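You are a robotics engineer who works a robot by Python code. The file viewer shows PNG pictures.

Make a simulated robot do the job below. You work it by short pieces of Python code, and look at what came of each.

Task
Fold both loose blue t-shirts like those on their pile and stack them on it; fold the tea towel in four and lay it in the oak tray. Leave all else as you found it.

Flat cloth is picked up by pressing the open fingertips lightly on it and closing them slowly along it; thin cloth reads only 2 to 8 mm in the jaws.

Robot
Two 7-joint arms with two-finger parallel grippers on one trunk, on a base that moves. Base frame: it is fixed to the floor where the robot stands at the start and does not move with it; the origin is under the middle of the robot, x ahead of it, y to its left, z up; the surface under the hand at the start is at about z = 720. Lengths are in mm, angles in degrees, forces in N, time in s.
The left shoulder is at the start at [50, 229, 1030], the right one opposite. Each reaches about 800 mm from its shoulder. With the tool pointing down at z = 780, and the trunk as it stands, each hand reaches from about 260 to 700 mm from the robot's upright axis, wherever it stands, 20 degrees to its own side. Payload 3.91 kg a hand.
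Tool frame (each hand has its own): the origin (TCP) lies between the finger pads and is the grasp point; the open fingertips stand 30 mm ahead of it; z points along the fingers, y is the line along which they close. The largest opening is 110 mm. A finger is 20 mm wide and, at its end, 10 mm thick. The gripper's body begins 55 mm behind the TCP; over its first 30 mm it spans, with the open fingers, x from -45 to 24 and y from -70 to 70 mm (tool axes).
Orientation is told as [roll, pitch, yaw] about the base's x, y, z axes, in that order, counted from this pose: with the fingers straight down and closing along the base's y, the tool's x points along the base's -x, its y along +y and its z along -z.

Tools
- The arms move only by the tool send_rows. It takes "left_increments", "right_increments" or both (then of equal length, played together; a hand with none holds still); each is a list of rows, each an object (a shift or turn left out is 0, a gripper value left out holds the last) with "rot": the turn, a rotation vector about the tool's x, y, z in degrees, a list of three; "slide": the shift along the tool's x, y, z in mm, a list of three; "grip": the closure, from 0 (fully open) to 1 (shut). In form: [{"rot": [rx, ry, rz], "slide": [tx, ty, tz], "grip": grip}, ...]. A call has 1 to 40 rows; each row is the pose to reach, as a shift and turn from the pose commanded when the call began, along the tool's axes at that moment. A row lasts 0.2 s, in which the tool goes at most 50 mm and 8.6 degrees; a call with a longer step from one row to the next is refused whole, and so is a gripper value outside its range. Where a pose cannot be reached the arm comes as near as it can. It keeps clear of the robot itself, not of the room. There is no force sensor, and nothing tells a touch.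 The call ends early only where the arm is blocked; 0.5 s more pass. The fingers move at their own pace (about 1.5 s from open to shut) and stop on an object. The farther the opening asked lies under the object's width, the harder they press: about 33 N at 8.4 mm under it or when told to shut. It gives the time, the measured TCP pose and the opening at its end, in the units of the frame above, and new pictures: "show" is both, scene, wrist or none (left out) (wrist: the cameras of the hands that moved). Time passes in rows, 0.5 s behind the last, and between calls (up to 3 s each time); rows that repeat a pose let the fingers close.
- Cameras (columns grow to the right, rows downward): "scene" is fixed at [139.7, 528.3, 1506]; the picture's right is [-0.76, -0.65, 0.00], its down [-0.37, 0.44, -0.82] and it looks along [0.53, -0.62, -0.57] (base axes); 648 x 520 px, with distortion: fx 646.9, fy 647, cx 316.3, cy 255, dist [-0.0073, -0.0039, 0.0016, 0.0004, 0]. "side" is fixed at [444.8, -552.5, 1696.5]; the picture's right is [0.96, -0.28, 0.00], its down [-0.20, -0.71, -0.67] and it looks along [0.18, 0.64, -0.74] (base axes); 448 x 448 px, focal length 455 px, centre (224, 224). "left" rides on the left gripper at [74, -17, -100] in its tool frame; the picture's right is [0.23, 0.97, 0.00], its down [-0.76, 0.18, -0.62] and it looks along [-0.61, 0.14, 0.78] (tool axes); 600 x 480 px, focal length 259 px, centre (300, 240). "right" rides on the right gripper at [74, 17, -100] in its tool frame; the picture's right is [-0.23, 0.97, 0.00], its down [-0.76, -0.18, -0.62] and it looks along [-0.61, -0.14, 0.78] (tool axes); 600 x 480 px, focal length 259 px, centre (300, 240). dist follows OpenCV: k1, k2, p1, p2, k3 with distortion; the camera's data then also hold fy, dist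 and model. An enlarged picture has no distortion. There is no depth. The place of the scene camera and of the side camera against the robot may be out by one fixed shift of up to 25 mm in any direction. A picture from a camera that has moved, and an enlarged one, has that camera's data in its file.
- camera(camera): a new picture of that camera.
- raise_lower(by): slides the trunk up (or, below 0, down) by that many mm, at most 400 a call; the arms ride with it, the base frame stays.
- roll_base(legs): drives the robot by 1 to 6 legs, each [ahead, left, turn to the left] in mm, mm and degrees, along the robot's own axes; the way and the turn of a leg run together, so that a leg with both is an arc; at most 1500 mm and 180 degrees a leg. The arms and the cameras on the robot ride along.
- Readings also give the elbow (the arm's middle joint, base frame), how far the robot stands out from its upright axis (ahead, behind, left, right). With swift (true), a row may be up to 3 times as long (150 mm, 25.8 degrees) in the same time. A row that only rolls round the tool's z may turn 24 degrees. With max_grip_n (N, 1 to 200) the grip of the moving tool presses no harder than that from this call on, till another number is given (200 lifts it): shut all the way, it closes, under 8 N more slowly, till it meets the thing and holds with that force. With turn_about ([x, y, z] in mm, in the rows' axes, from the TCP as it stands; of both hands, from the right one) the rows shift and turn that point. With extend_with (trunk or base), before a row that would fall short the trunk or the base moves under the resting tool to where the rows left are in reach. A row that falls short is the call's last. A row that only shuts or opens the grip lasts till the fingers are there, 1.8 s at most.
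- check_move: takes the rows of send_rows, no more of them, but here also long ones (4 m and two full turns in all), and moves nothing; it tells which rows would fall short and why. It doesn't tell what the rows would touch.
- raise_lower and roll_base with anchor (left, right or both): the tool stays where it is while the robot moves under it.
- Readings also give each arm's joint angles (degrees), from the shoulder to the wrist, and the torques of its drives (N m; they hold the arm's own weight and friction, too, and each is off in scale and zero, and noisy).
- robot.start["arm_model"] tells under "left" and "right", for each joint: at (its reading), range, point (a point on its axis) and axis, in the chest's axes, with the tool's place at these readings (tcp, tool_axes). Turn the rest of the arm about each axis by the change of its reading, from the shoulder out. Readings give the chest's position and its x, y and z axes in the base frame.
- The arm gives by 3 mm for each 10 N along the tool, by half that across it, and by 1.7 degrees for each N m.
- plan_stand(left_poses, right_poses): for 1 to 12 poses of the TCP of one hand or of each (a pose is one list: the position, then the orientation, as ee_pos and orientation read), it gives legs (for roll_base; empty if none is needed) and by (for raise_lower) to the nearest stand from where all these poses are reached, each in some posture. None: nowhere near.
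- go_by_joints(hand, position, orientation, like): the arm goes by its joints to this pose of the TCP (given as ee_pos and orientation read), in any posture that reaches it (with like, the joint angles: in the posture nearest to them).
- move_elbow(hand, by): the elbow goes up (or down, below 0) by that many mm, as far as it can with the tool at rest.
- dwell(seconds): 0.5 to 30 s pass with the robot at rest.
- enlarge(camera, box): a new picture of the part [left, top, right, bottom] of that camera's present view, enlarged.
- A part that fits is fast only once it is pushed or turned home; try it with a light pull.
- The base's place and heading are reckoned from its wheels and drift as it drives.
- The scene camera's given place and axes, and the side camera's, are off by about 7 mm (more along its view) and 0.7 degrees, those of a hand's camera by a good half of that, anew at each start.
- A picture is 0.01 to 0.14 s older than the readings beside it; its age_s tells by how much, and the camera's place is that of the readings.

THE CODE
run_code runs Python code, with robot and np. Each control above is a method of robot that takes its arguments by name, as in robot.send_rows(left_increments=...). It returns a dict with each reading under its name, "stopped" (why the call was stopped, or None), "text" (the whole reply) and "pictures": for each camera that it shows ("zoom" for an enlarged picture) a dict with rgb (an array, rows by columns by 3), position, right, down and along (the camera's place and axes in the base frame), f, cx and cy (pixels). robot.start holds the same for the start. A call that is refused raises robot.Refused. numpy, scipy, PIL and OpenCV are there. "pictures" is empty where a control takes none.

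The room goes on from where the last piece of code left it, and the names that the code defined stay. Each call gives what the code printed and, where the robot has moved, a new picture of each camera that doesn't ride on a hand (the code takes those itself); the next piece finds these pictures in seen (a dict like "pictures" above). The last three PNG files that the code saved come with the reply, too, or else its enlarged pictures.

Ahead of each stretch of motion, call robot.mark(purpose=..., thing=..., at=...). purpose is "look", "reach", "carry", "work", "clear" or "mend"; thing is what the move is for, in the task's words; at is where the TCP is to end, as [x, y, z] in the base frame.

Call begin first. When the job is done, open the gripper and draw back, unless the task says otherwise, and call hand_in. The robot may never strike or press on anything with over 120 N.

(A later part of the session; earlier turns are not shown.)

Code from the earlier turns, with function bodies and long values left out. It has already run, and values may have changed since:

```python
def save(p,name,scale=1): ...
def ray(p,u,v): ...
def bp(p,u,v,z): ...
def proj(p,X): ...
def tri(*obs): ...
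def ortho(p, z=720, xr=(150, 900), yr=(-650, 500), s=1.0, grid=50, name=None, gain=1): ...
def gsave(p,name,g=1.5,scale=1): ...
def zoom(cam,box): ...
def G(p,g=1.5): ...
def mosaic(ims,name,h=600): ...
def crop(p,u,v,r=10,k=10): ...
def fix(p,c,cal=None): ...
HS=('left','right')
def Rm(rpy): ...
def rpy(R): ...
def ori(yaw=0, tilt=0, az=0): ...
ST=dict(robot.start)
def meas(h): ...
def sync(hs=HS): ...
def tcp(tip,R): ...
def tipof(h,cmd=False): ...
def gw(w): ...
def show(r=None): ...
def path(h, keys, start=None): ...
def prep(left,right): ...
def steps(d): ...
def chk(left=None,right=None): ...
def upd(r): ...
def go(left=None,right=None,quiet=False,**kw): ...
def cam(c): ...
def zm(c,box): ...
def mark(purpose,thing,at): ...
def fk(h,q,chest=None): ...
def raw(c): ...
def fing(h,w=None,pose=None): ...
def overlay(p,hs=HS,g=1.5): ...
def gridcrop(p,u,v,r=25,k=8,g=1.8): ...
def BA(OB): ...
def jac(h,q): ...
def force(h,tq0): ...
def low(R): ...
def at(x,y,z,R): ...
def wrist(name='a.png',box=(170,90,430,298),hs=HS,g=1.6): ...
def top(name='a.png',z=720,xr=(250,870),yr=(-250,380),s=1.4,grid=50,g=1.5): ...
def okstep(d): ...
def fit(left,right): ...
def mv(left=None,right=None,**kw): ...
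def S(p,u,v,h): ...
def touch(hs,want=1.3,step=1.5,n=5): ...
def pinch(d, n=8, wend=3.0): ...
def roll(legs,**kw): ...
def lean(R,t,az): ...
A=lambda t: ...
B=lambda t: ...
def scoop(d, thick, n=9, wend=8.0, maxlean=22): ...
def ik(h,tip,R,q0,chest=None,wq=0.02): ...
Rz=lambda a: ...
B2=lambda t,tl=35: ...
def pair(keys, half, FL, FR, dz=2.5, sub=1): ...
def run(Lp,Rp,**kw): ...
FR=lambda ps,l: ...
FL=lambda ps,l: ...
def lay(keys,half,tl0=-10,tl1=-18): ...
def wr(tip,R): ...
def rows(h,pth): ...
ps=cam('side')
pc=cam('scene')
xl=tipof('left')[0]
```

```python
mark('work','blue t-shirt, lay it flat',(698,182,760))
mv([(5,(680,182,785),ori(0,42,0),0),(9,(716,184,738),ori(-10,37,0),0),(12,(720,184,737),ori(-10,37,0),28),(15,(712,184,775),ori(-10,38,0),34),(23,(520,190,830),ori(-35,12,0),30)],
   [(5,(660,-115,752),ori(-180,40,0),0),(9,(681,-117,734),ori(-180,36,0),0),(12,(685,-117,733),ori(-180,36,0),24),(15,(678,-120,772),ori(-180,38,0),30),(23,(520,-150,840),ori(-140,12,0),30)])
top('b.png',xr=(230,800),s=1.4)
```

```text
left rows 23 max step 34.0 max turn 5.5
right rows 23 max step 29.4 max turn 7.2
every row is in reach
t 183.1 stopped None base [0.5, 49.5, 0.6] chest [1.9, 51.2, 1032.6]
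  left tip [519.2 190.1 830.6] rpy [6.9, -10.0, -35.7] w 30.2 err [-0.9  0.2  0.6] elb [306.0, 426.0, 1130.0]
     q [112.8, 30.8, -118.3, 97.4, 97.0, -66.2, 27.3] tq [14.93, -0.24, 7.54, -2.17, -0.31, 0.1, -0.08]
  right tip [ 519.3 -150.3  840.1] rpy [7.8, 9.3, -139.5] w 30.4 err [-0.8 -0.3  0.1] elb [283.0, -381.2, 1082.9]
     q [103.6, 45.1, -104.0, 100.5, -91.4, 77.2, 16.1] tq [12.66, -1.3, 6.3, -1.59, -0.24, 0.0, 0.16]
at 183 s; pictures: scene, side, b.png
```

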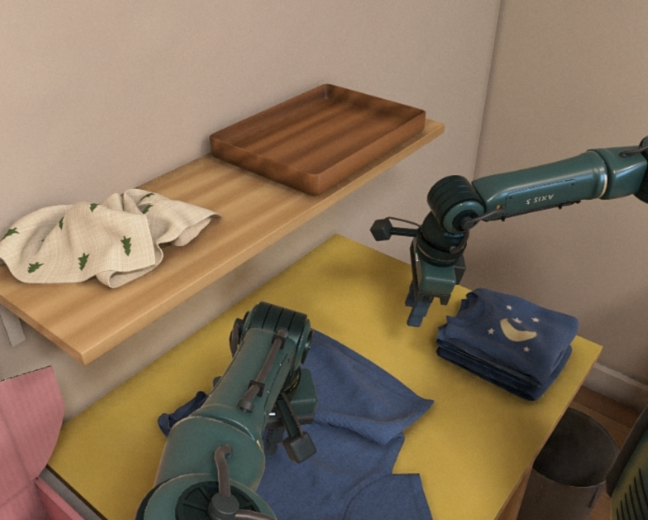

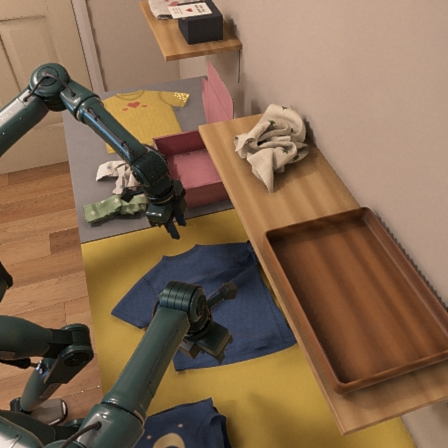

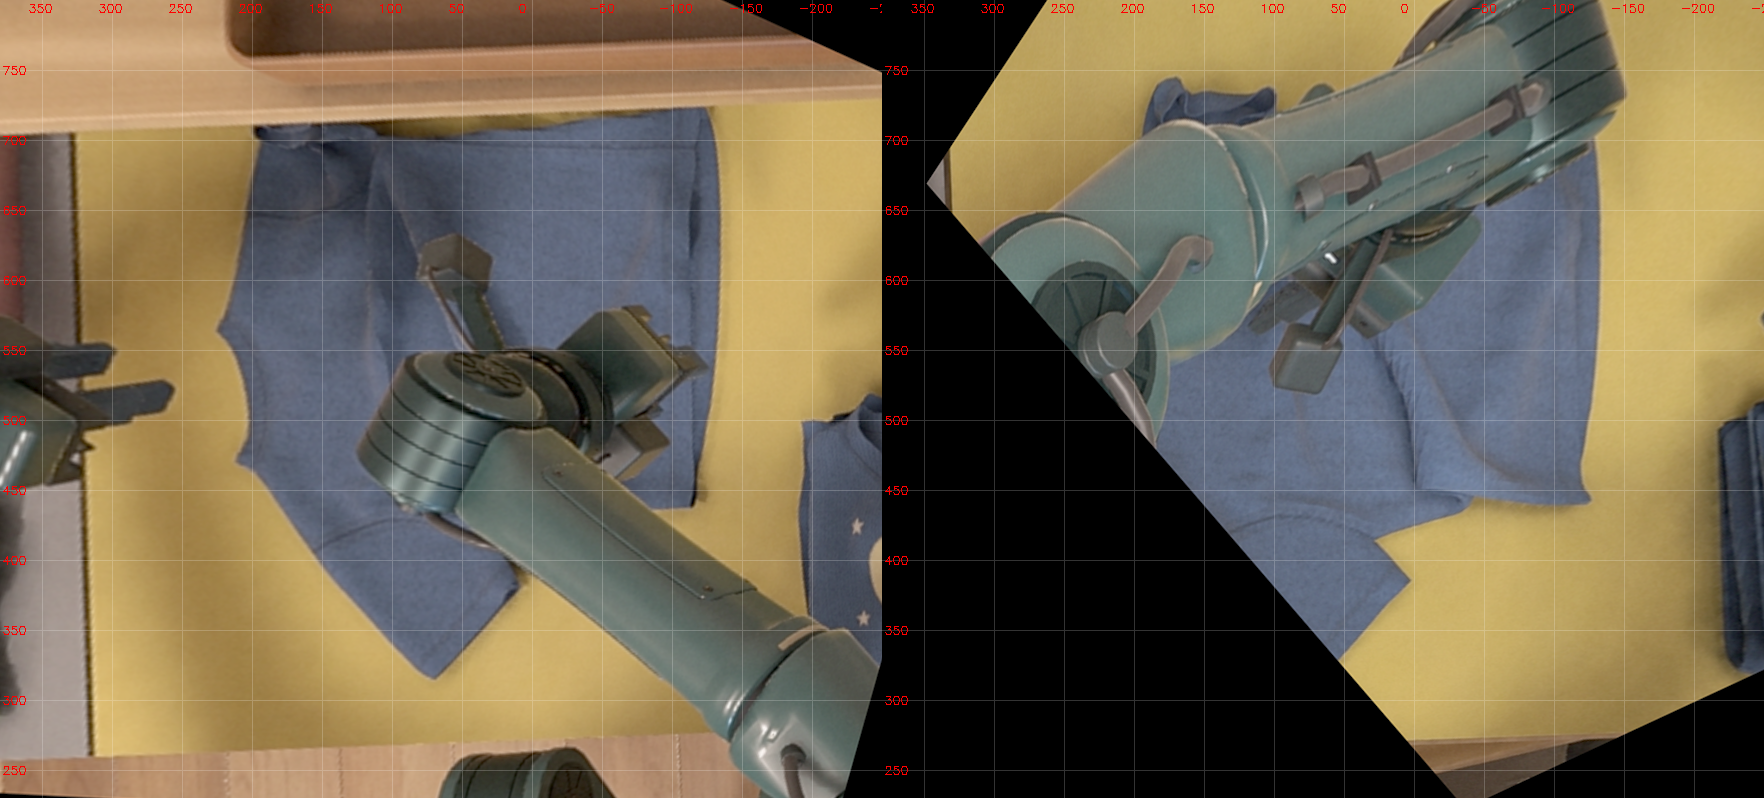

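```python
mark('work','blue t-shirt, smooth the pleat out',(478,219,748))
mv([(8,(505,170,742),ori(-78,0),80),(11,(505,170,717.5),ori(-78,0),80)],[(8,(505,-98,745),ori(-95,0),90),(11,(505,-98,721),ori(-95,0),90)],quiet=True)
touch(HS)
dl=tipof('left',True)[2]; dr=tipof('right',True)[2]
mv([(12,(478,218,dl),ori(-88,0),80)],[(12,(436,-112,dr),ori(-88,0),90)])
top('b.png',xr=(230,800),s=1.4)
mosaic([G(cam('left'),1.6),G(cam('right'),1.6)],'a.png',700)
```

```text
left rows 11 max step 15.1 max turn 6.9
right rows 11 max step 18.5 max turn 7.2
every row is in reach
touch left [503.9 170.3 718.1] defl [-1.1  0.3  2.1]
touch right [504.2 -98.5 723.5] defl [-0.8 -0.5  2.5]
left rows 12 max step 6.8 max turn 1.0
right rows 12 max step 8.7 max turn 0.7
every row is in reach
t 188.8 stopped None base [0.5, 49.5, 0.6] chest [1.5, 51.2, 1032.7]
  left tip [477.5 217.3 718.1] rpy [-0.1, -0.4, -87.8] w 79.8 err [-0.5 -0.5  2.1] elb [315.9, 438.0, 1064.0]
     q [98.7, 33.2, -119.6, 94.6, 96.2, -64.6, -30.3] tq [13.23, 0.51, 5.49, -0.97, -0.28, -0.35, -0.2]
  right tip [ 436.8 -110.9  723.3] rpy [0.1, 0.3, -88.3] w 90.0 err [0.8 0.9 2.3] elb [302.0, -364.0, 1035.9]
     q [92.2, 40.9, -109.5, 106.0, -93.3, 72.0, -25.9] tq [9.79, 0.32, 3.31, 0.12, 0.16, 0.32, 0.05]
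at 189 s; pictures: scene, side, b.png, a.png
```

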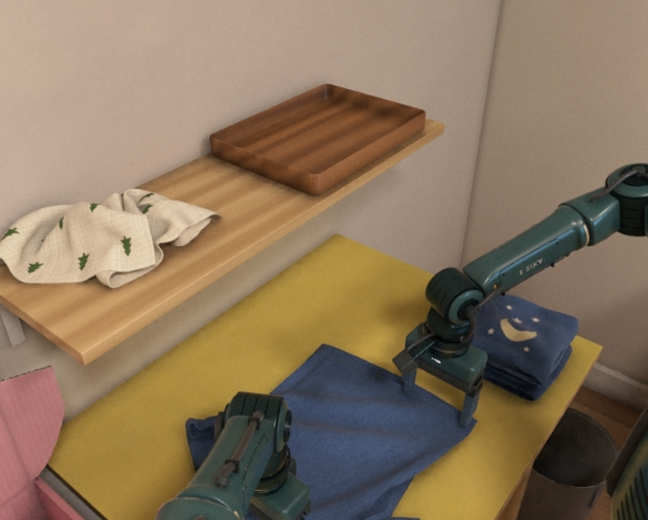

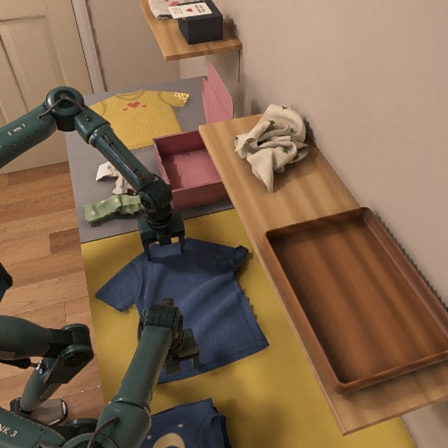

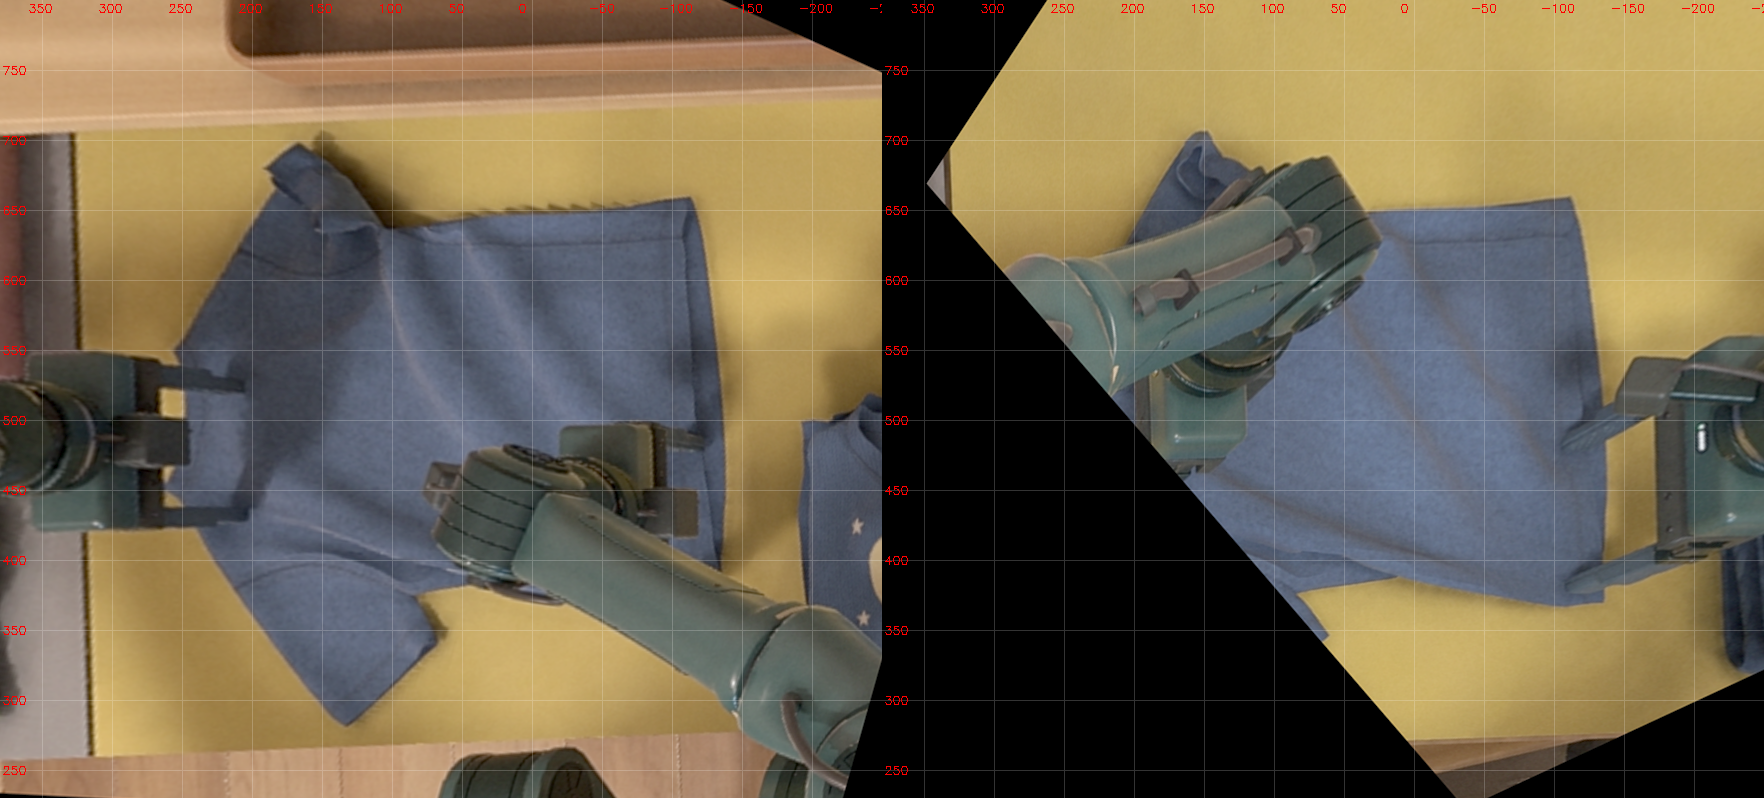

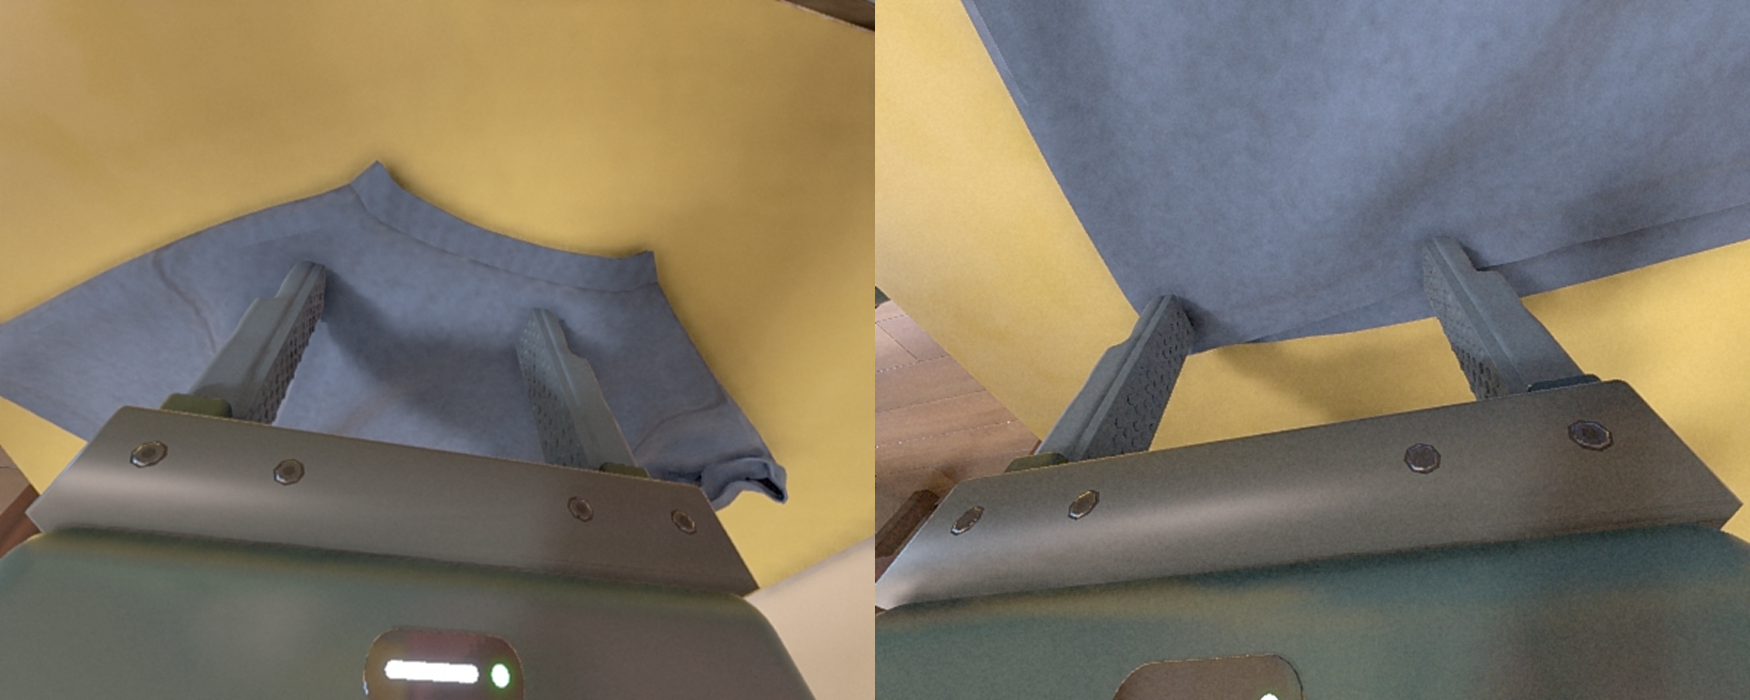

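```python
mark('reach','blue t-shirt, near cuff and near hem corner',(313,114,748))
RL=ori(-49,2.5,41); RR=ori(-88,2.5,2)
mv([(3,(472,214,748),ori(-86,0),70),(9,(340,130,762),ori(-58,2,41),34),(12,(313,114,738),RL,30)],[(3,(434,-112,750),ori(-88,0),80),(9,(385,-114,755),RR,34),(12,(378,-115,740),RR,30)])
Pl,Pr=cam('left'),cam('right')
a=ortho(Pl,z=720,xr=(260,400),yr=(40,200),s=5,grid=20,gain=1.6);b=ortho(Pr,z=723,xr=(320,460),yr=(-180,-20),s=5,grid=20,gain=1.6)
mosaic([a,b],'a.png',700); top('b.png',xr=(230,800),s=1.4)
```

```text
left rows 12 max step 34.7 max turn 5.3
right rows 12 max step 13.6 max turn 0.5
every row is in reach
t 191.8 stopped None base [0.5, 49.5, 0.6] chest [1.8, 51.2, 1033.0]
  left tip [312.  113.7 738.2] rpy [2.4, 0.0, -49.1] w 29.4 err [-0.9 -0.2  0.2] elb [339.9, 370.9, 1099.9]
     q [104.8, 19.6, -119.7, 125.0, 86.1, -63.9, 53.4] tq [12.15, 0.82, 6.64, -0.06, -0.03, 0.0, -0.19]
  right tip [ 377.3 -115.2  739.9] rpy [2.6, 0.0, -88.2] w 29.6 err [-0.8 -0.2 -0.1] elb [280.0, -390.0, 1043.0]
     q [94.4, 47.2, -110.1, 122.6, -99.3, 73.5, -14.8] tq [10.89, -0.99, 5.32, -0.08, -0.01, 0.07, 0.11]
at 192 s; pictures: scene, side, a.png, b.png
```

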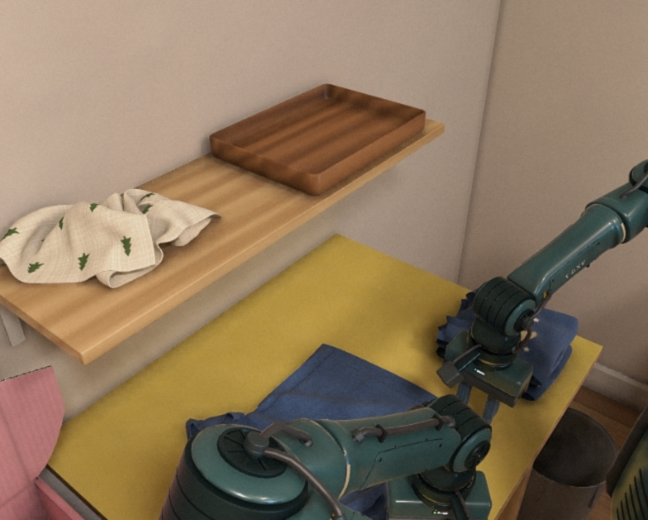

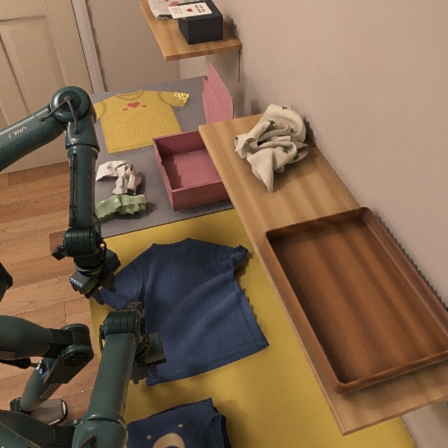

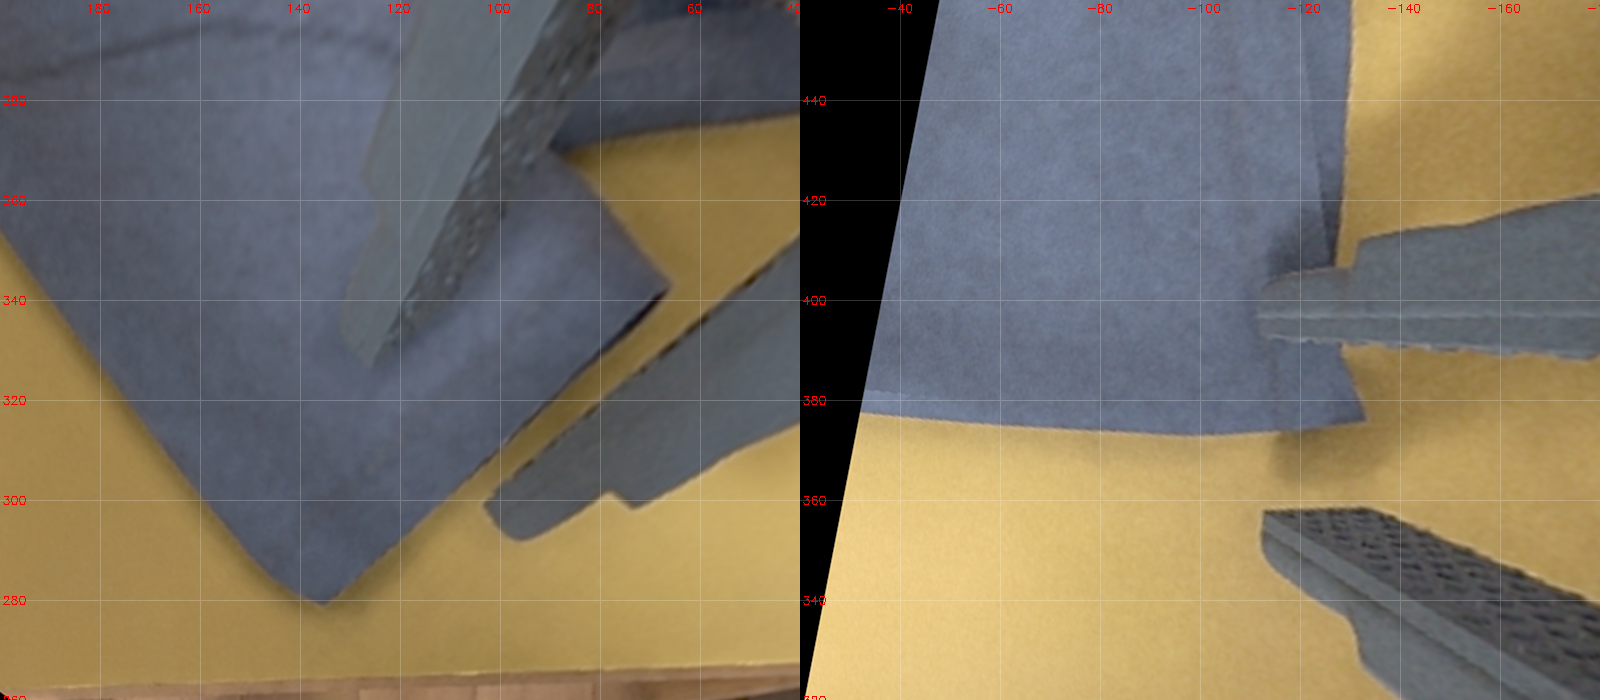

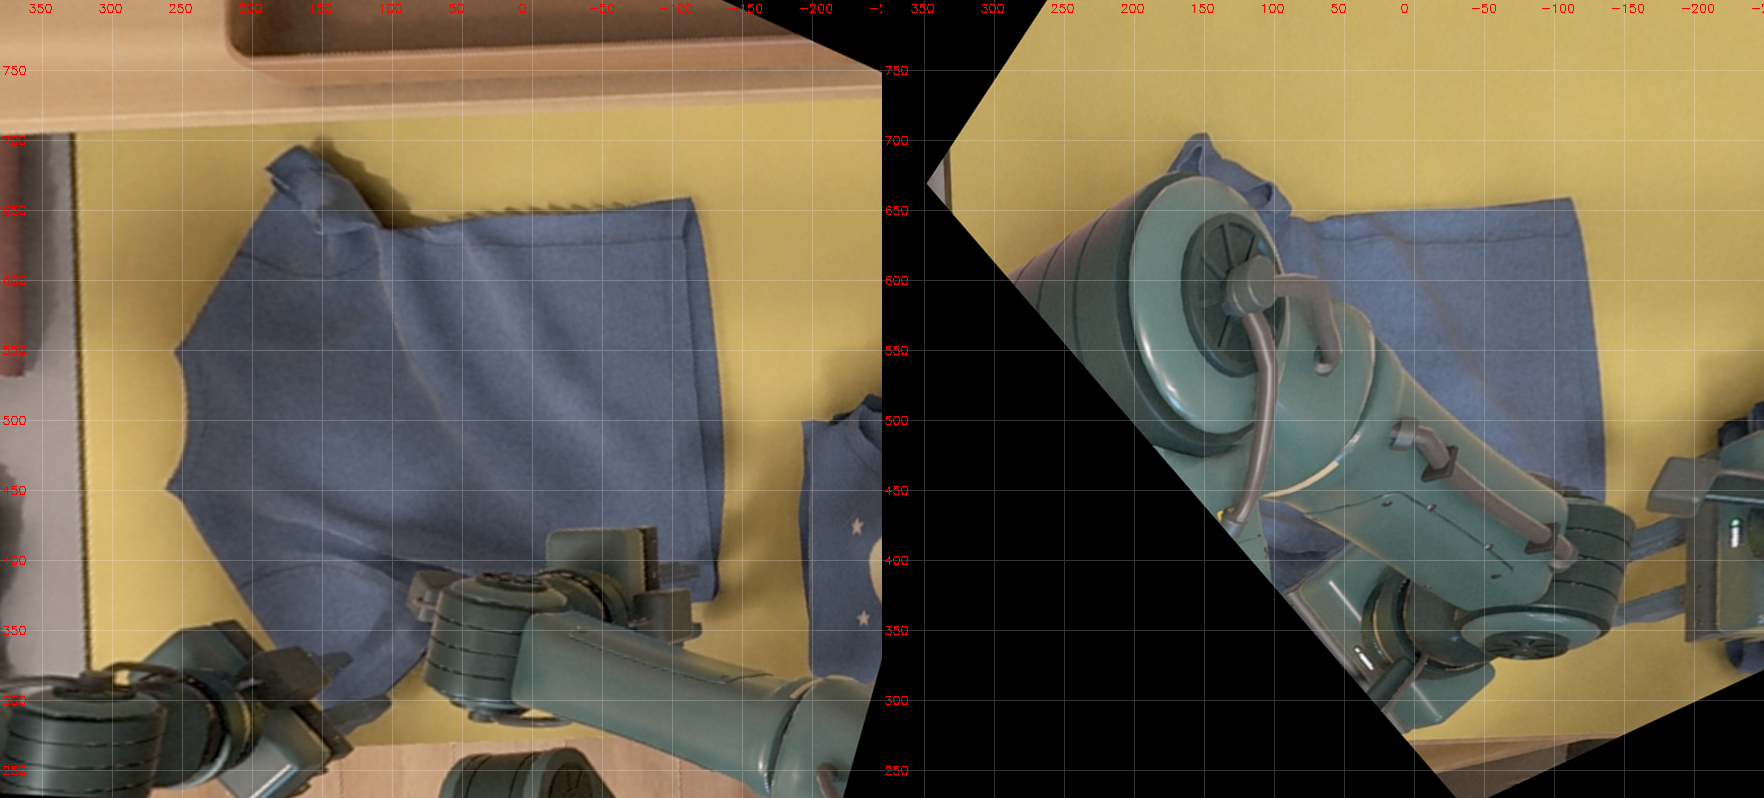

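```python
mv([(4,(313,114,717.5),RL,30)],[(4,(383,-112,721),RR,30)],quiet=True)
touch(HS)
pinch({'left':(0.76,0.65),'right':(1,0.03)})
if min(ST['left_width'],ST['right_width'])>1:
    mark('work','blue t-shirt, fold near side in',(450,140,770))
    mv([(2,(320,125,735),ori(-52,0),0),(7,(312,138,820),ori(-68,-5),0),(12,(318,142,885),ori(-86,-5),0)],
       [(2,(393,-112,732),ori(-88,0),0),(7,(368,-114,775),ori(-88,-3),0),(12,(345,-116,815),ori(-88,-5),0)])
top('b.png',xr=(230,800),s=1.4); wrist('a.png',box=(0,0,600,400))
```

```text
left rows 4 max step 7.0 max turn 0.0
right rows 4 max step 6.8 max turn 0.0
every row is in reach
touch left [312.3 114.1 718.5] defl [-0.7  0.1  2.5]
touch right [ 382.4 -112.   721.7] defl [-0.6  0.   2.2]
t 196.3 stopped None base [0.5, 49.5, 0.6] chest [1.4, 51.4, 1032.5]
  left tip [321.7 122.4 718.9] rpy [2.6, -0.3, -48.9] w 3.1 err [-1.6 -0.4  2.3] elb [340.1, 375.0, 1090.1]
     q [103.3, 20.4, -122.7, 123.4, 83.2, -61.7, 52.2] tq [11.12, 0.16, 4.74, -0.57, -0.26, -0.19, -0.11]
  right tip [ 395.7 -111.1  722.8] rpy [2.8, -0.1, -87.9] w 2.6 err [-1.   0.5  2.7] elb [288.8, -381.0, 1033.9]
     q [92.0, 44.8, -110.3, 117.6, -100.4, 71.9, -17.1] tq [9.01, -0.09, 3.52, -0.64, -0.2, 0.09, 0.09]
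left rows 12 max step 19.2 max turn 4.2
right rows 12 max step 12.1 max turn 1.4
every row is in reach
t 199.2 stopped None base [0.5, 49.5, 0.6] chest [2.0, 51.1, 1033.3]
  left tip [317.5 142.  884.9] rpy [-4.7, 0.2, -86.0] w 2.6 err [-0.6  0.1 -0.1] elb [290.1, 435.0, 1155.0]
     q [117.8, 33.1, -104.4, 123.3, 115.2, -79.2, -2.2] tq [11.28, -0.13, 6.63, -2.17, -0.01, 0.06, -0.1]
  right tip [ 345.  -115.7  814.2] rpy [-5.0, 0.1, -88.0] w 2.6 err [-0.   0.3 -0.8] elb [269.0, -398.1, 1074.0]
     q [102.1, 49.3, -103.6, 125.2, -81.2, 83.3, -17.4] tq [10.43, -1.33, 5.01, -1.09, 0.14, 0.13, 0.11]
at 199 s; pictures: scene, side, b.png, a.png
```

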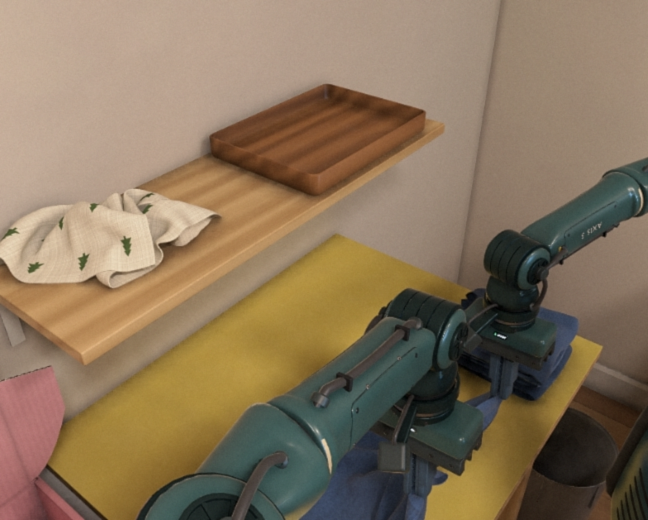

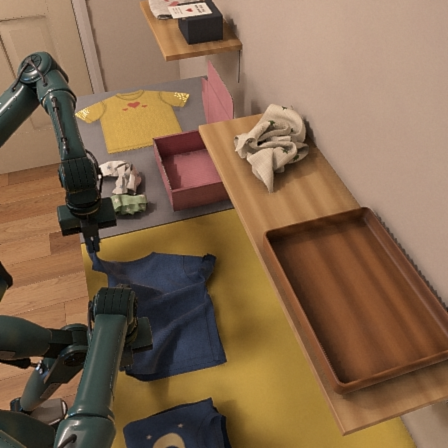

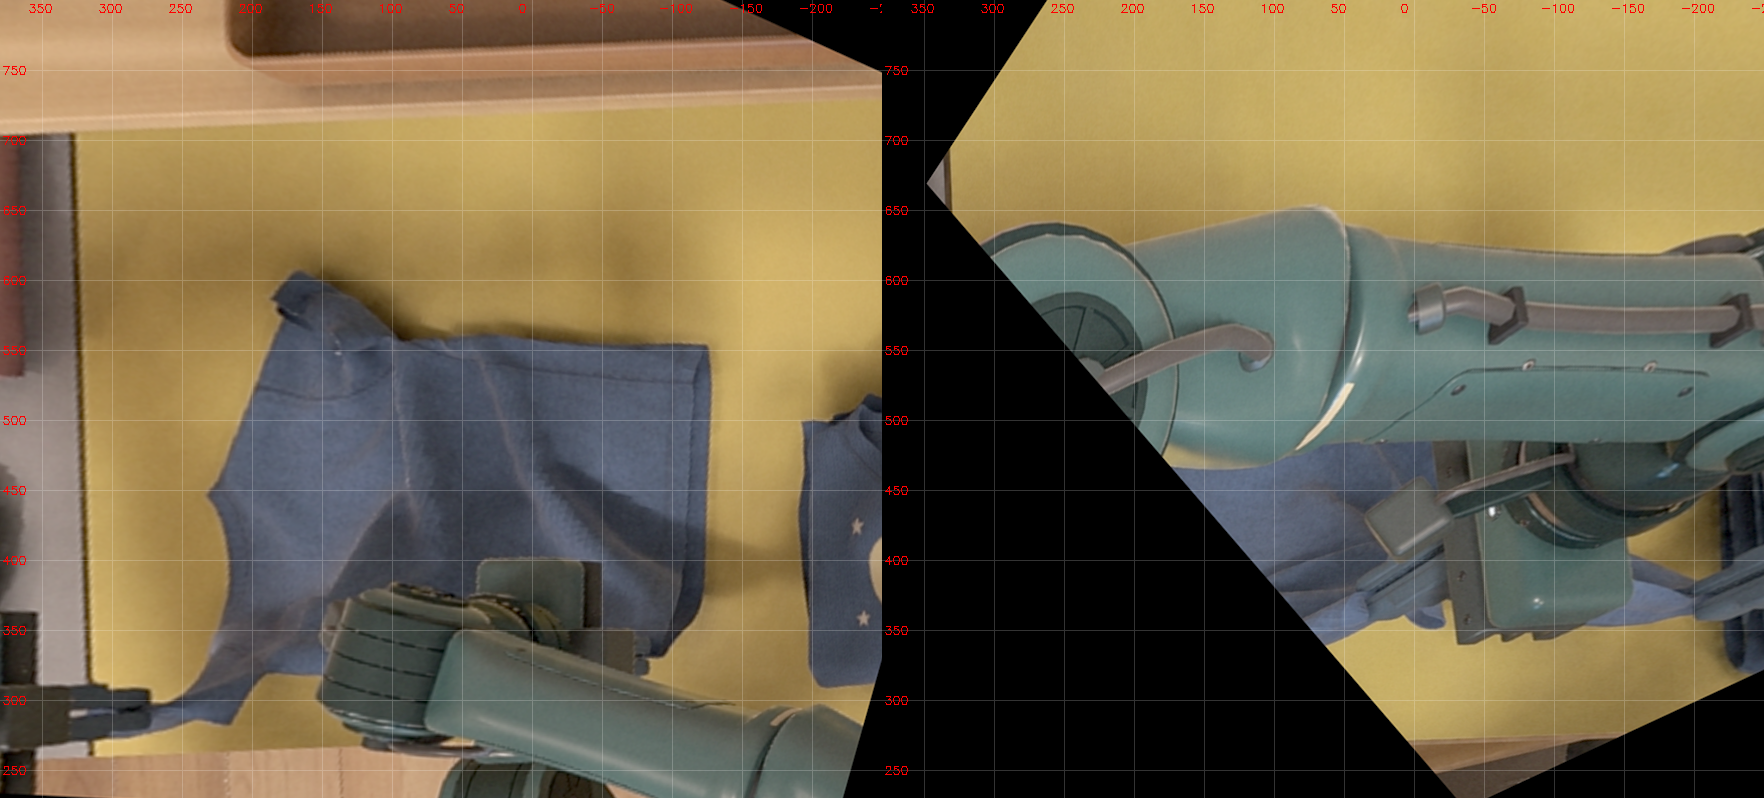

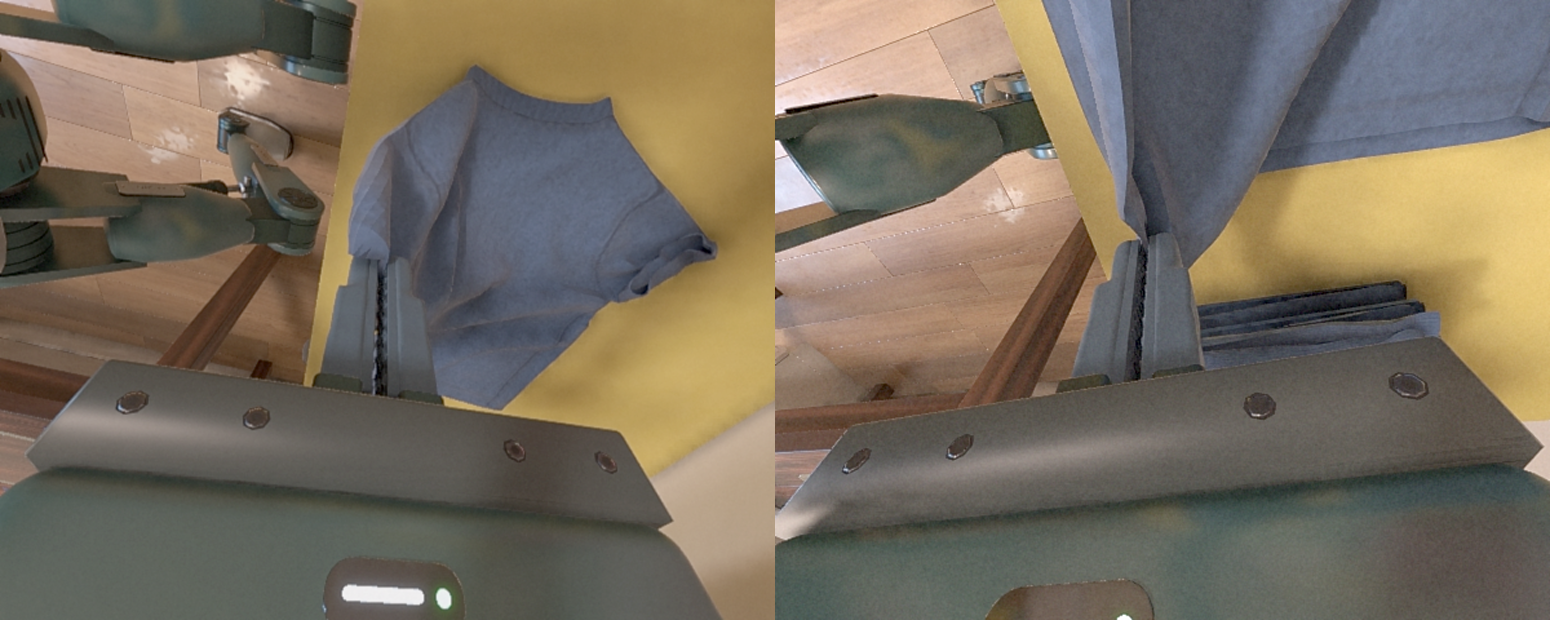

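```python
mv([(5,(305,168,835),ori(-90,-10),0),(9,(350,164,815),ori(-103,-17),0),(14,(404,160,755),ori(-117,-27),0)],
   [(5,(316,-121,765),ori(-88,-12),0),(9,(333,-121,758),ori(-88,-22),0),(14,(352,-120,743),ori(-88,-33),0)])
top('b.png',xr=(230,700),s=1.4); wrist('a.png',box=(0,0,600,400))
```

```text
left rows 14 max step 22.1 max turn 4.0
right rows 14 max step 16.3 max turn 2.6
every row is in reach
t 202.4 stopped None base [0.5, 49.5, 0.6] chest [1.9, 51.3, 1032.0]
  left tip [403.8 160.4 754.6] rpy [-24.4, -12.1, -114.3] w 2.6 err [-0.1  0.5 -0.4] elb [338.0, 396.1, 1039.0]
     q [92.6, 24.8, -108.8, 85.1, 117.1, -87.4, -62.3] tq [15.61, -0.26, 7.73, -0.74, 0.45, -0.4, -0.17]
  right tip [ 351.7 -120.3  742.3] rpy [-32.9, 1.2, -88.4] w 2.3 err [-0.3 -0.4 -0.7] elb [309.0, -355.0, 1022.1]
     q [89.2, 38.9, -108.0, 97.0, -65.1, 89.9, -37.3] tq [12.34, -0.26, 5.53, -0.54, 0.52, 0.51, 0.05]
at 202 s; pictures: scene, side, b.png, a.png
```

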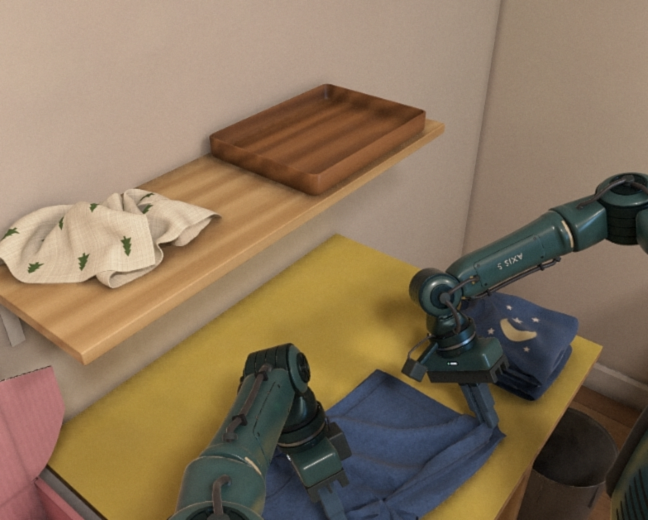

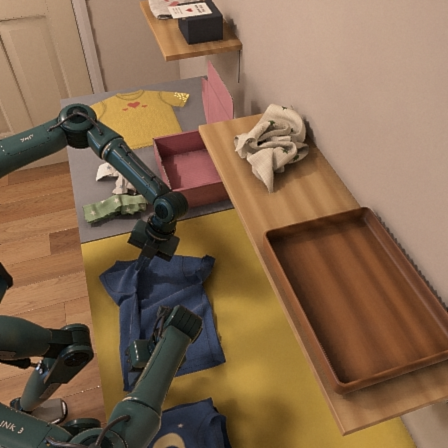

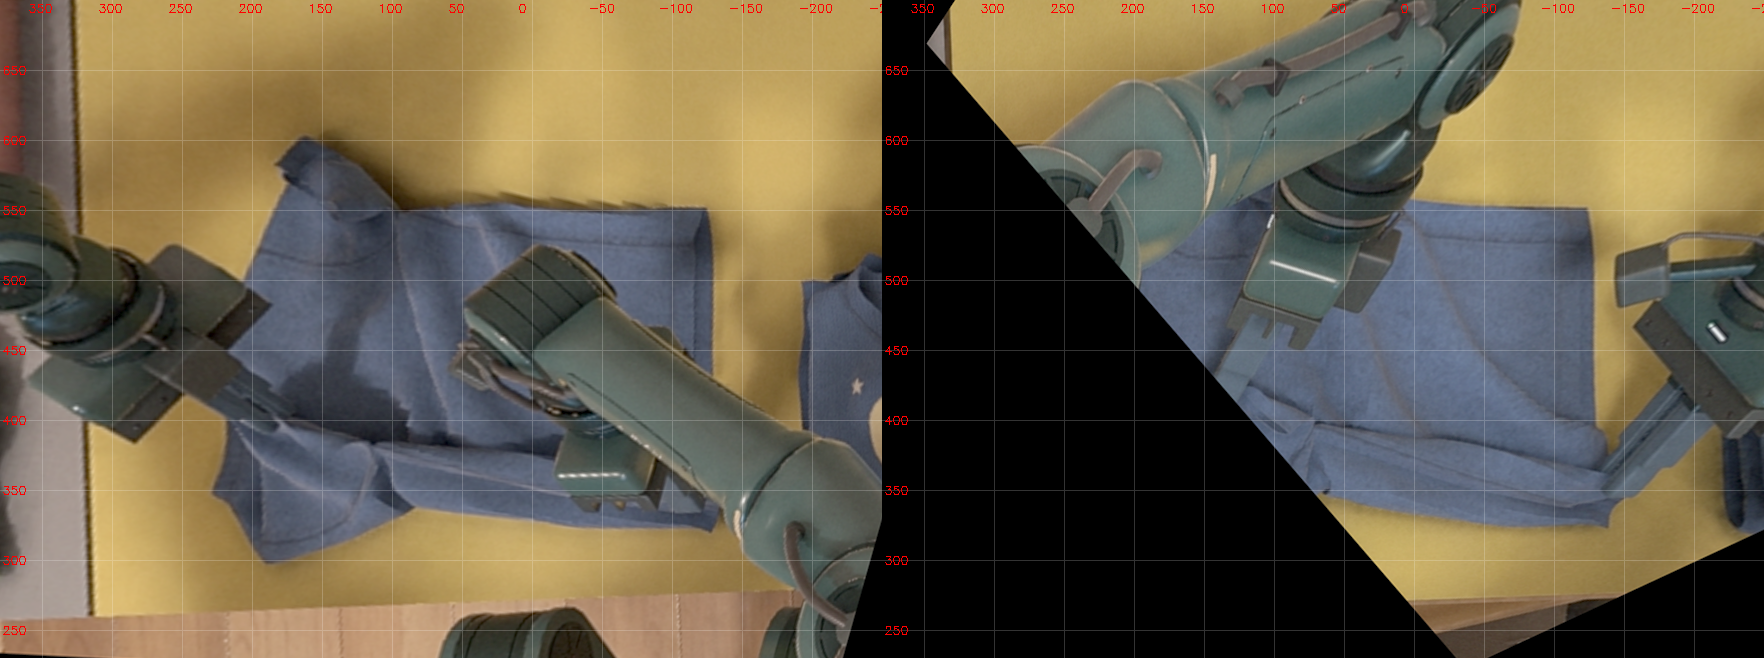

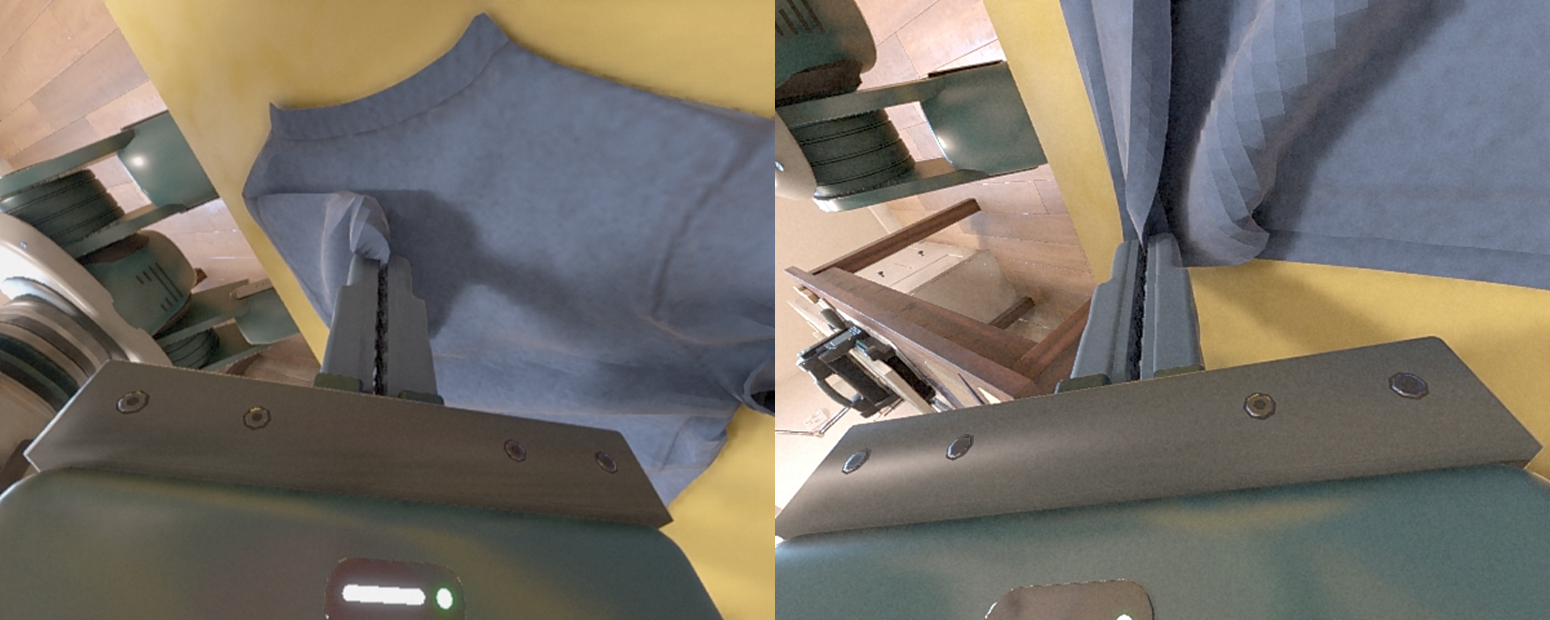

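```python
mv([(4,(418,132,742),ori(-122,-30),0),(6,(423,132,738),ori(-122,-30),16),(9,(448,128,740),ori(-120,-25),22),(13,(440,160,790),ori(-100,-8),50),(17,(420,195,790),ori(-88,0),70)],
   [(4,(358,-120,737),ori(-88,-35),0),(6,(364,-120,735),ori(-88,-35),14),(9,(385,-120,738),ori(-88,-28),18),(13,(405,-118,790),ori(-88,-10),55),(17,(420,-110,795),ori(-88,0),85)])
top('b.png',xr=(230,700),s=1.4); mosaic([G(cam('left'),1.7),G(cam('right'),1.7)],'a.png',700)
```

```text
left rows 17 max step 20.9 max turn 7.2
right rows 17 max step 18.2 max turn 4.8
every row is in reach
t 206.1 stopped None base [0.5, 49.5, 0.6] chest [1.9, 51.3, 1032.0]
  left tip [419.4 194.7 790.3] rpy [0.1, -0.1, -88.1] w 69.7 err [-0.7 -0.2  0.3] elb [298.0, 455.1, 1101.0]
     q [107.3, 37.1, -115.1, 110.8, 98.1, -71.8, -19.2] tq [14.09, -0.05, 7.34, -0.95, 0.03, -0.01, -0.17]
  right tip [ 419.8 -109.9  794.8] rpy [-0.1, -0.2, -87.9] w 84.5 err [-0.2  0.2 -0.2] elb [290.8, -374.0, 1072.2]
     q [101.1, 43.4, -106.7, 112.3, -85.8, 78.9, -24.2] tq [12.44, -1.24, 5.88, -1.54, 0.08, 0.15, 0.16]
at 206 s; pictures: scene, side, b.png, a.png
```

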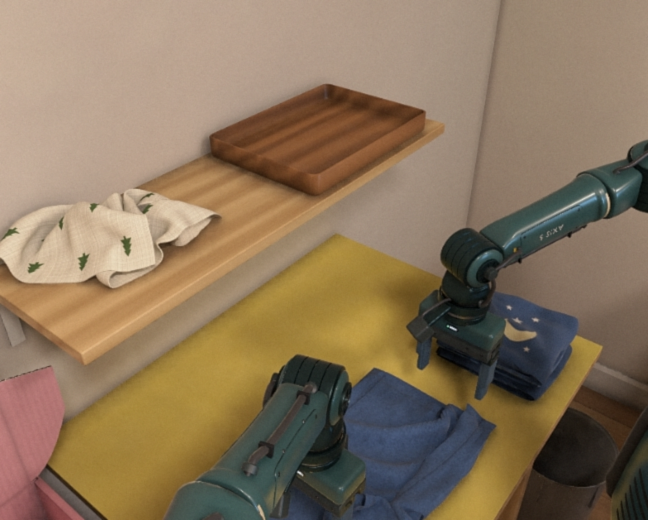

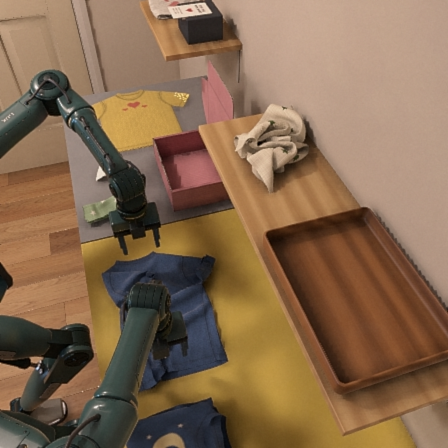

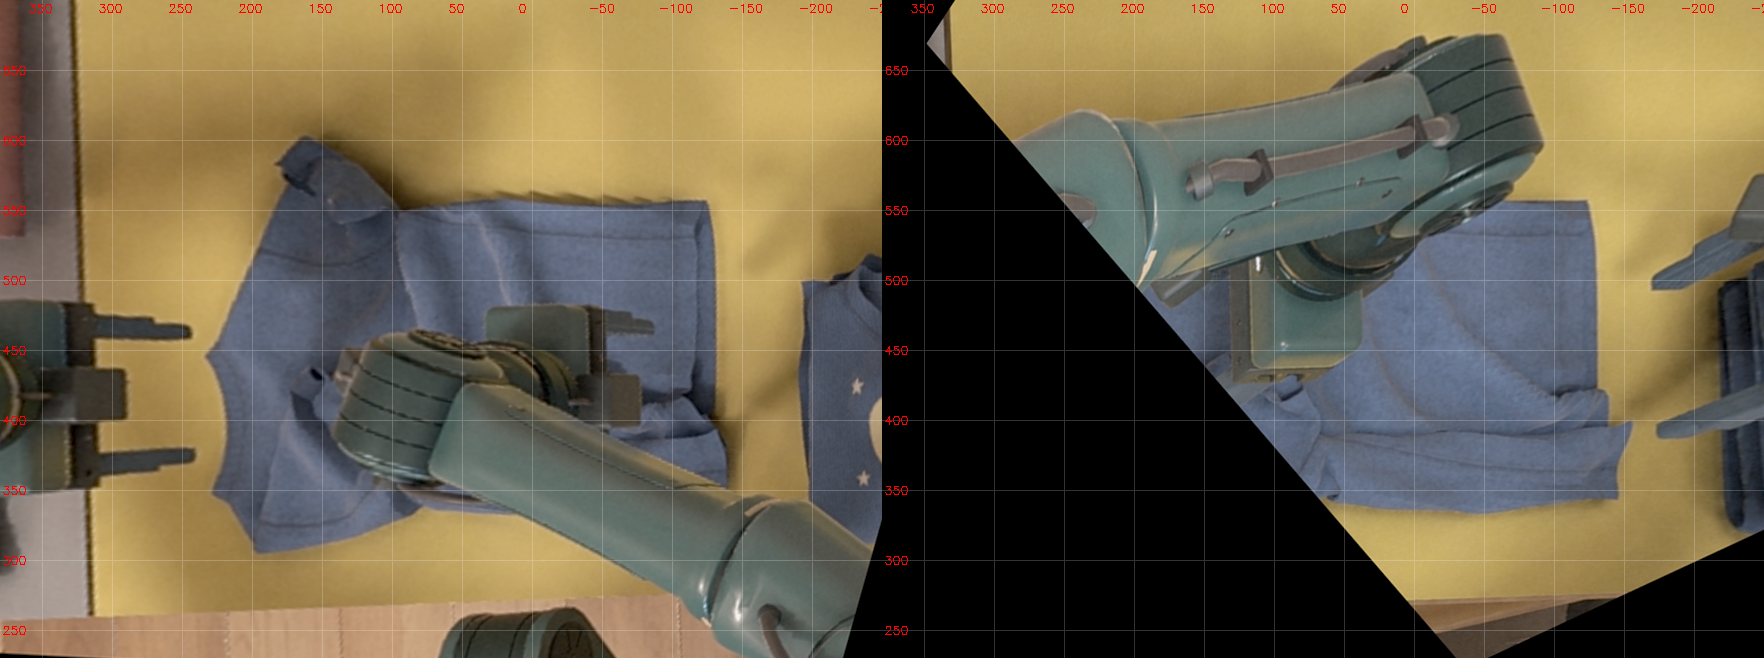

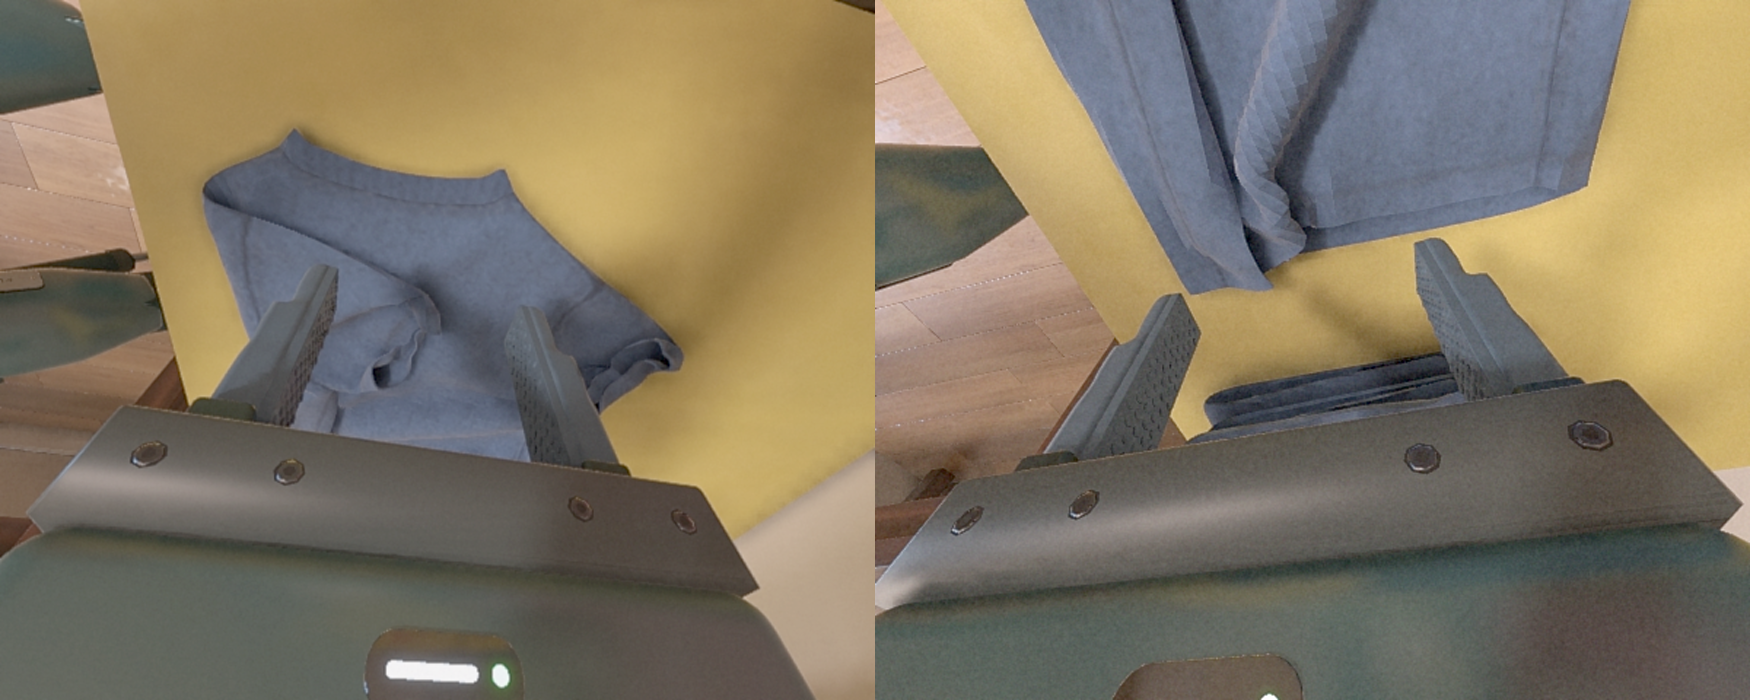

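```python
mark('work','blue t-shirt, stretch it to full length',(428,232,747))
V=ori(-88,0)
mv([(5,(415,192,740),V,80),(8,(415,192,717),V,80)],[(5,(478,-102,745),V,85),(8,(478,-102,720),V,85)],quiet=True)
touch(HS)
dl=tipof('left',True)[2]; dr=tipof('right',True)[2]
mv([(8,(426,232,dl),V,80)],[(8,(480,-104,dr),V,85)])
top('b.png',xr=(230,700),s=1.4); mosaic([G(cam('left'),1.7),G(cam('right'),1.7)],'a.png',700)
```

```text
left rows 8 max step 13.2 max turn 0.0
right rows 8 max step 21.4 max turn 0.0
every row is in reach
touch left [413.8 192.  719.2] defl [-1.2  0.   2.2]
touch right [ 477.2 -101.9  723.5] defl [-0.8  0.1  3.5]
left rows 8 max step 7.6 max turn 0.0
right rows 8 max step 0.5 max turn 0.0
every row is in reach
t 210.0 stopped None base [0.5, 49.5, 0.6] chest [0.9, 51.3, 1031.3]
  left tip [424.6 230.9 718.8] rpy [-0.2, -0.3, -88.2] w 79.6 err [-1.3 -0.9  1.8] elb [293.1, 471.0, 1063.9]
     q [100.0, 40.4, -120.2, 108.1, 90.5, -65.0, -23.3] tq [12.59, 0.1, 5.32, -0.59, -0.57, -0.33, -0.16]
  right tip [ 478.6 -102.3  723.3] rpy [-0.2, 0.2, -87.9] w 84.5 err [-1.3  1.6  3.3] elb [318.0, -339.8, 1032.1]
     q [91.6, 35.6, -108.2, 95.0, -89.8, 72.6, -32.5] tq [10.46, 0.16, 3.26, -1.66, -0.72, -0.16, 0.11]
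at 210 s; pictures: scene, side, b.png, a.png
```

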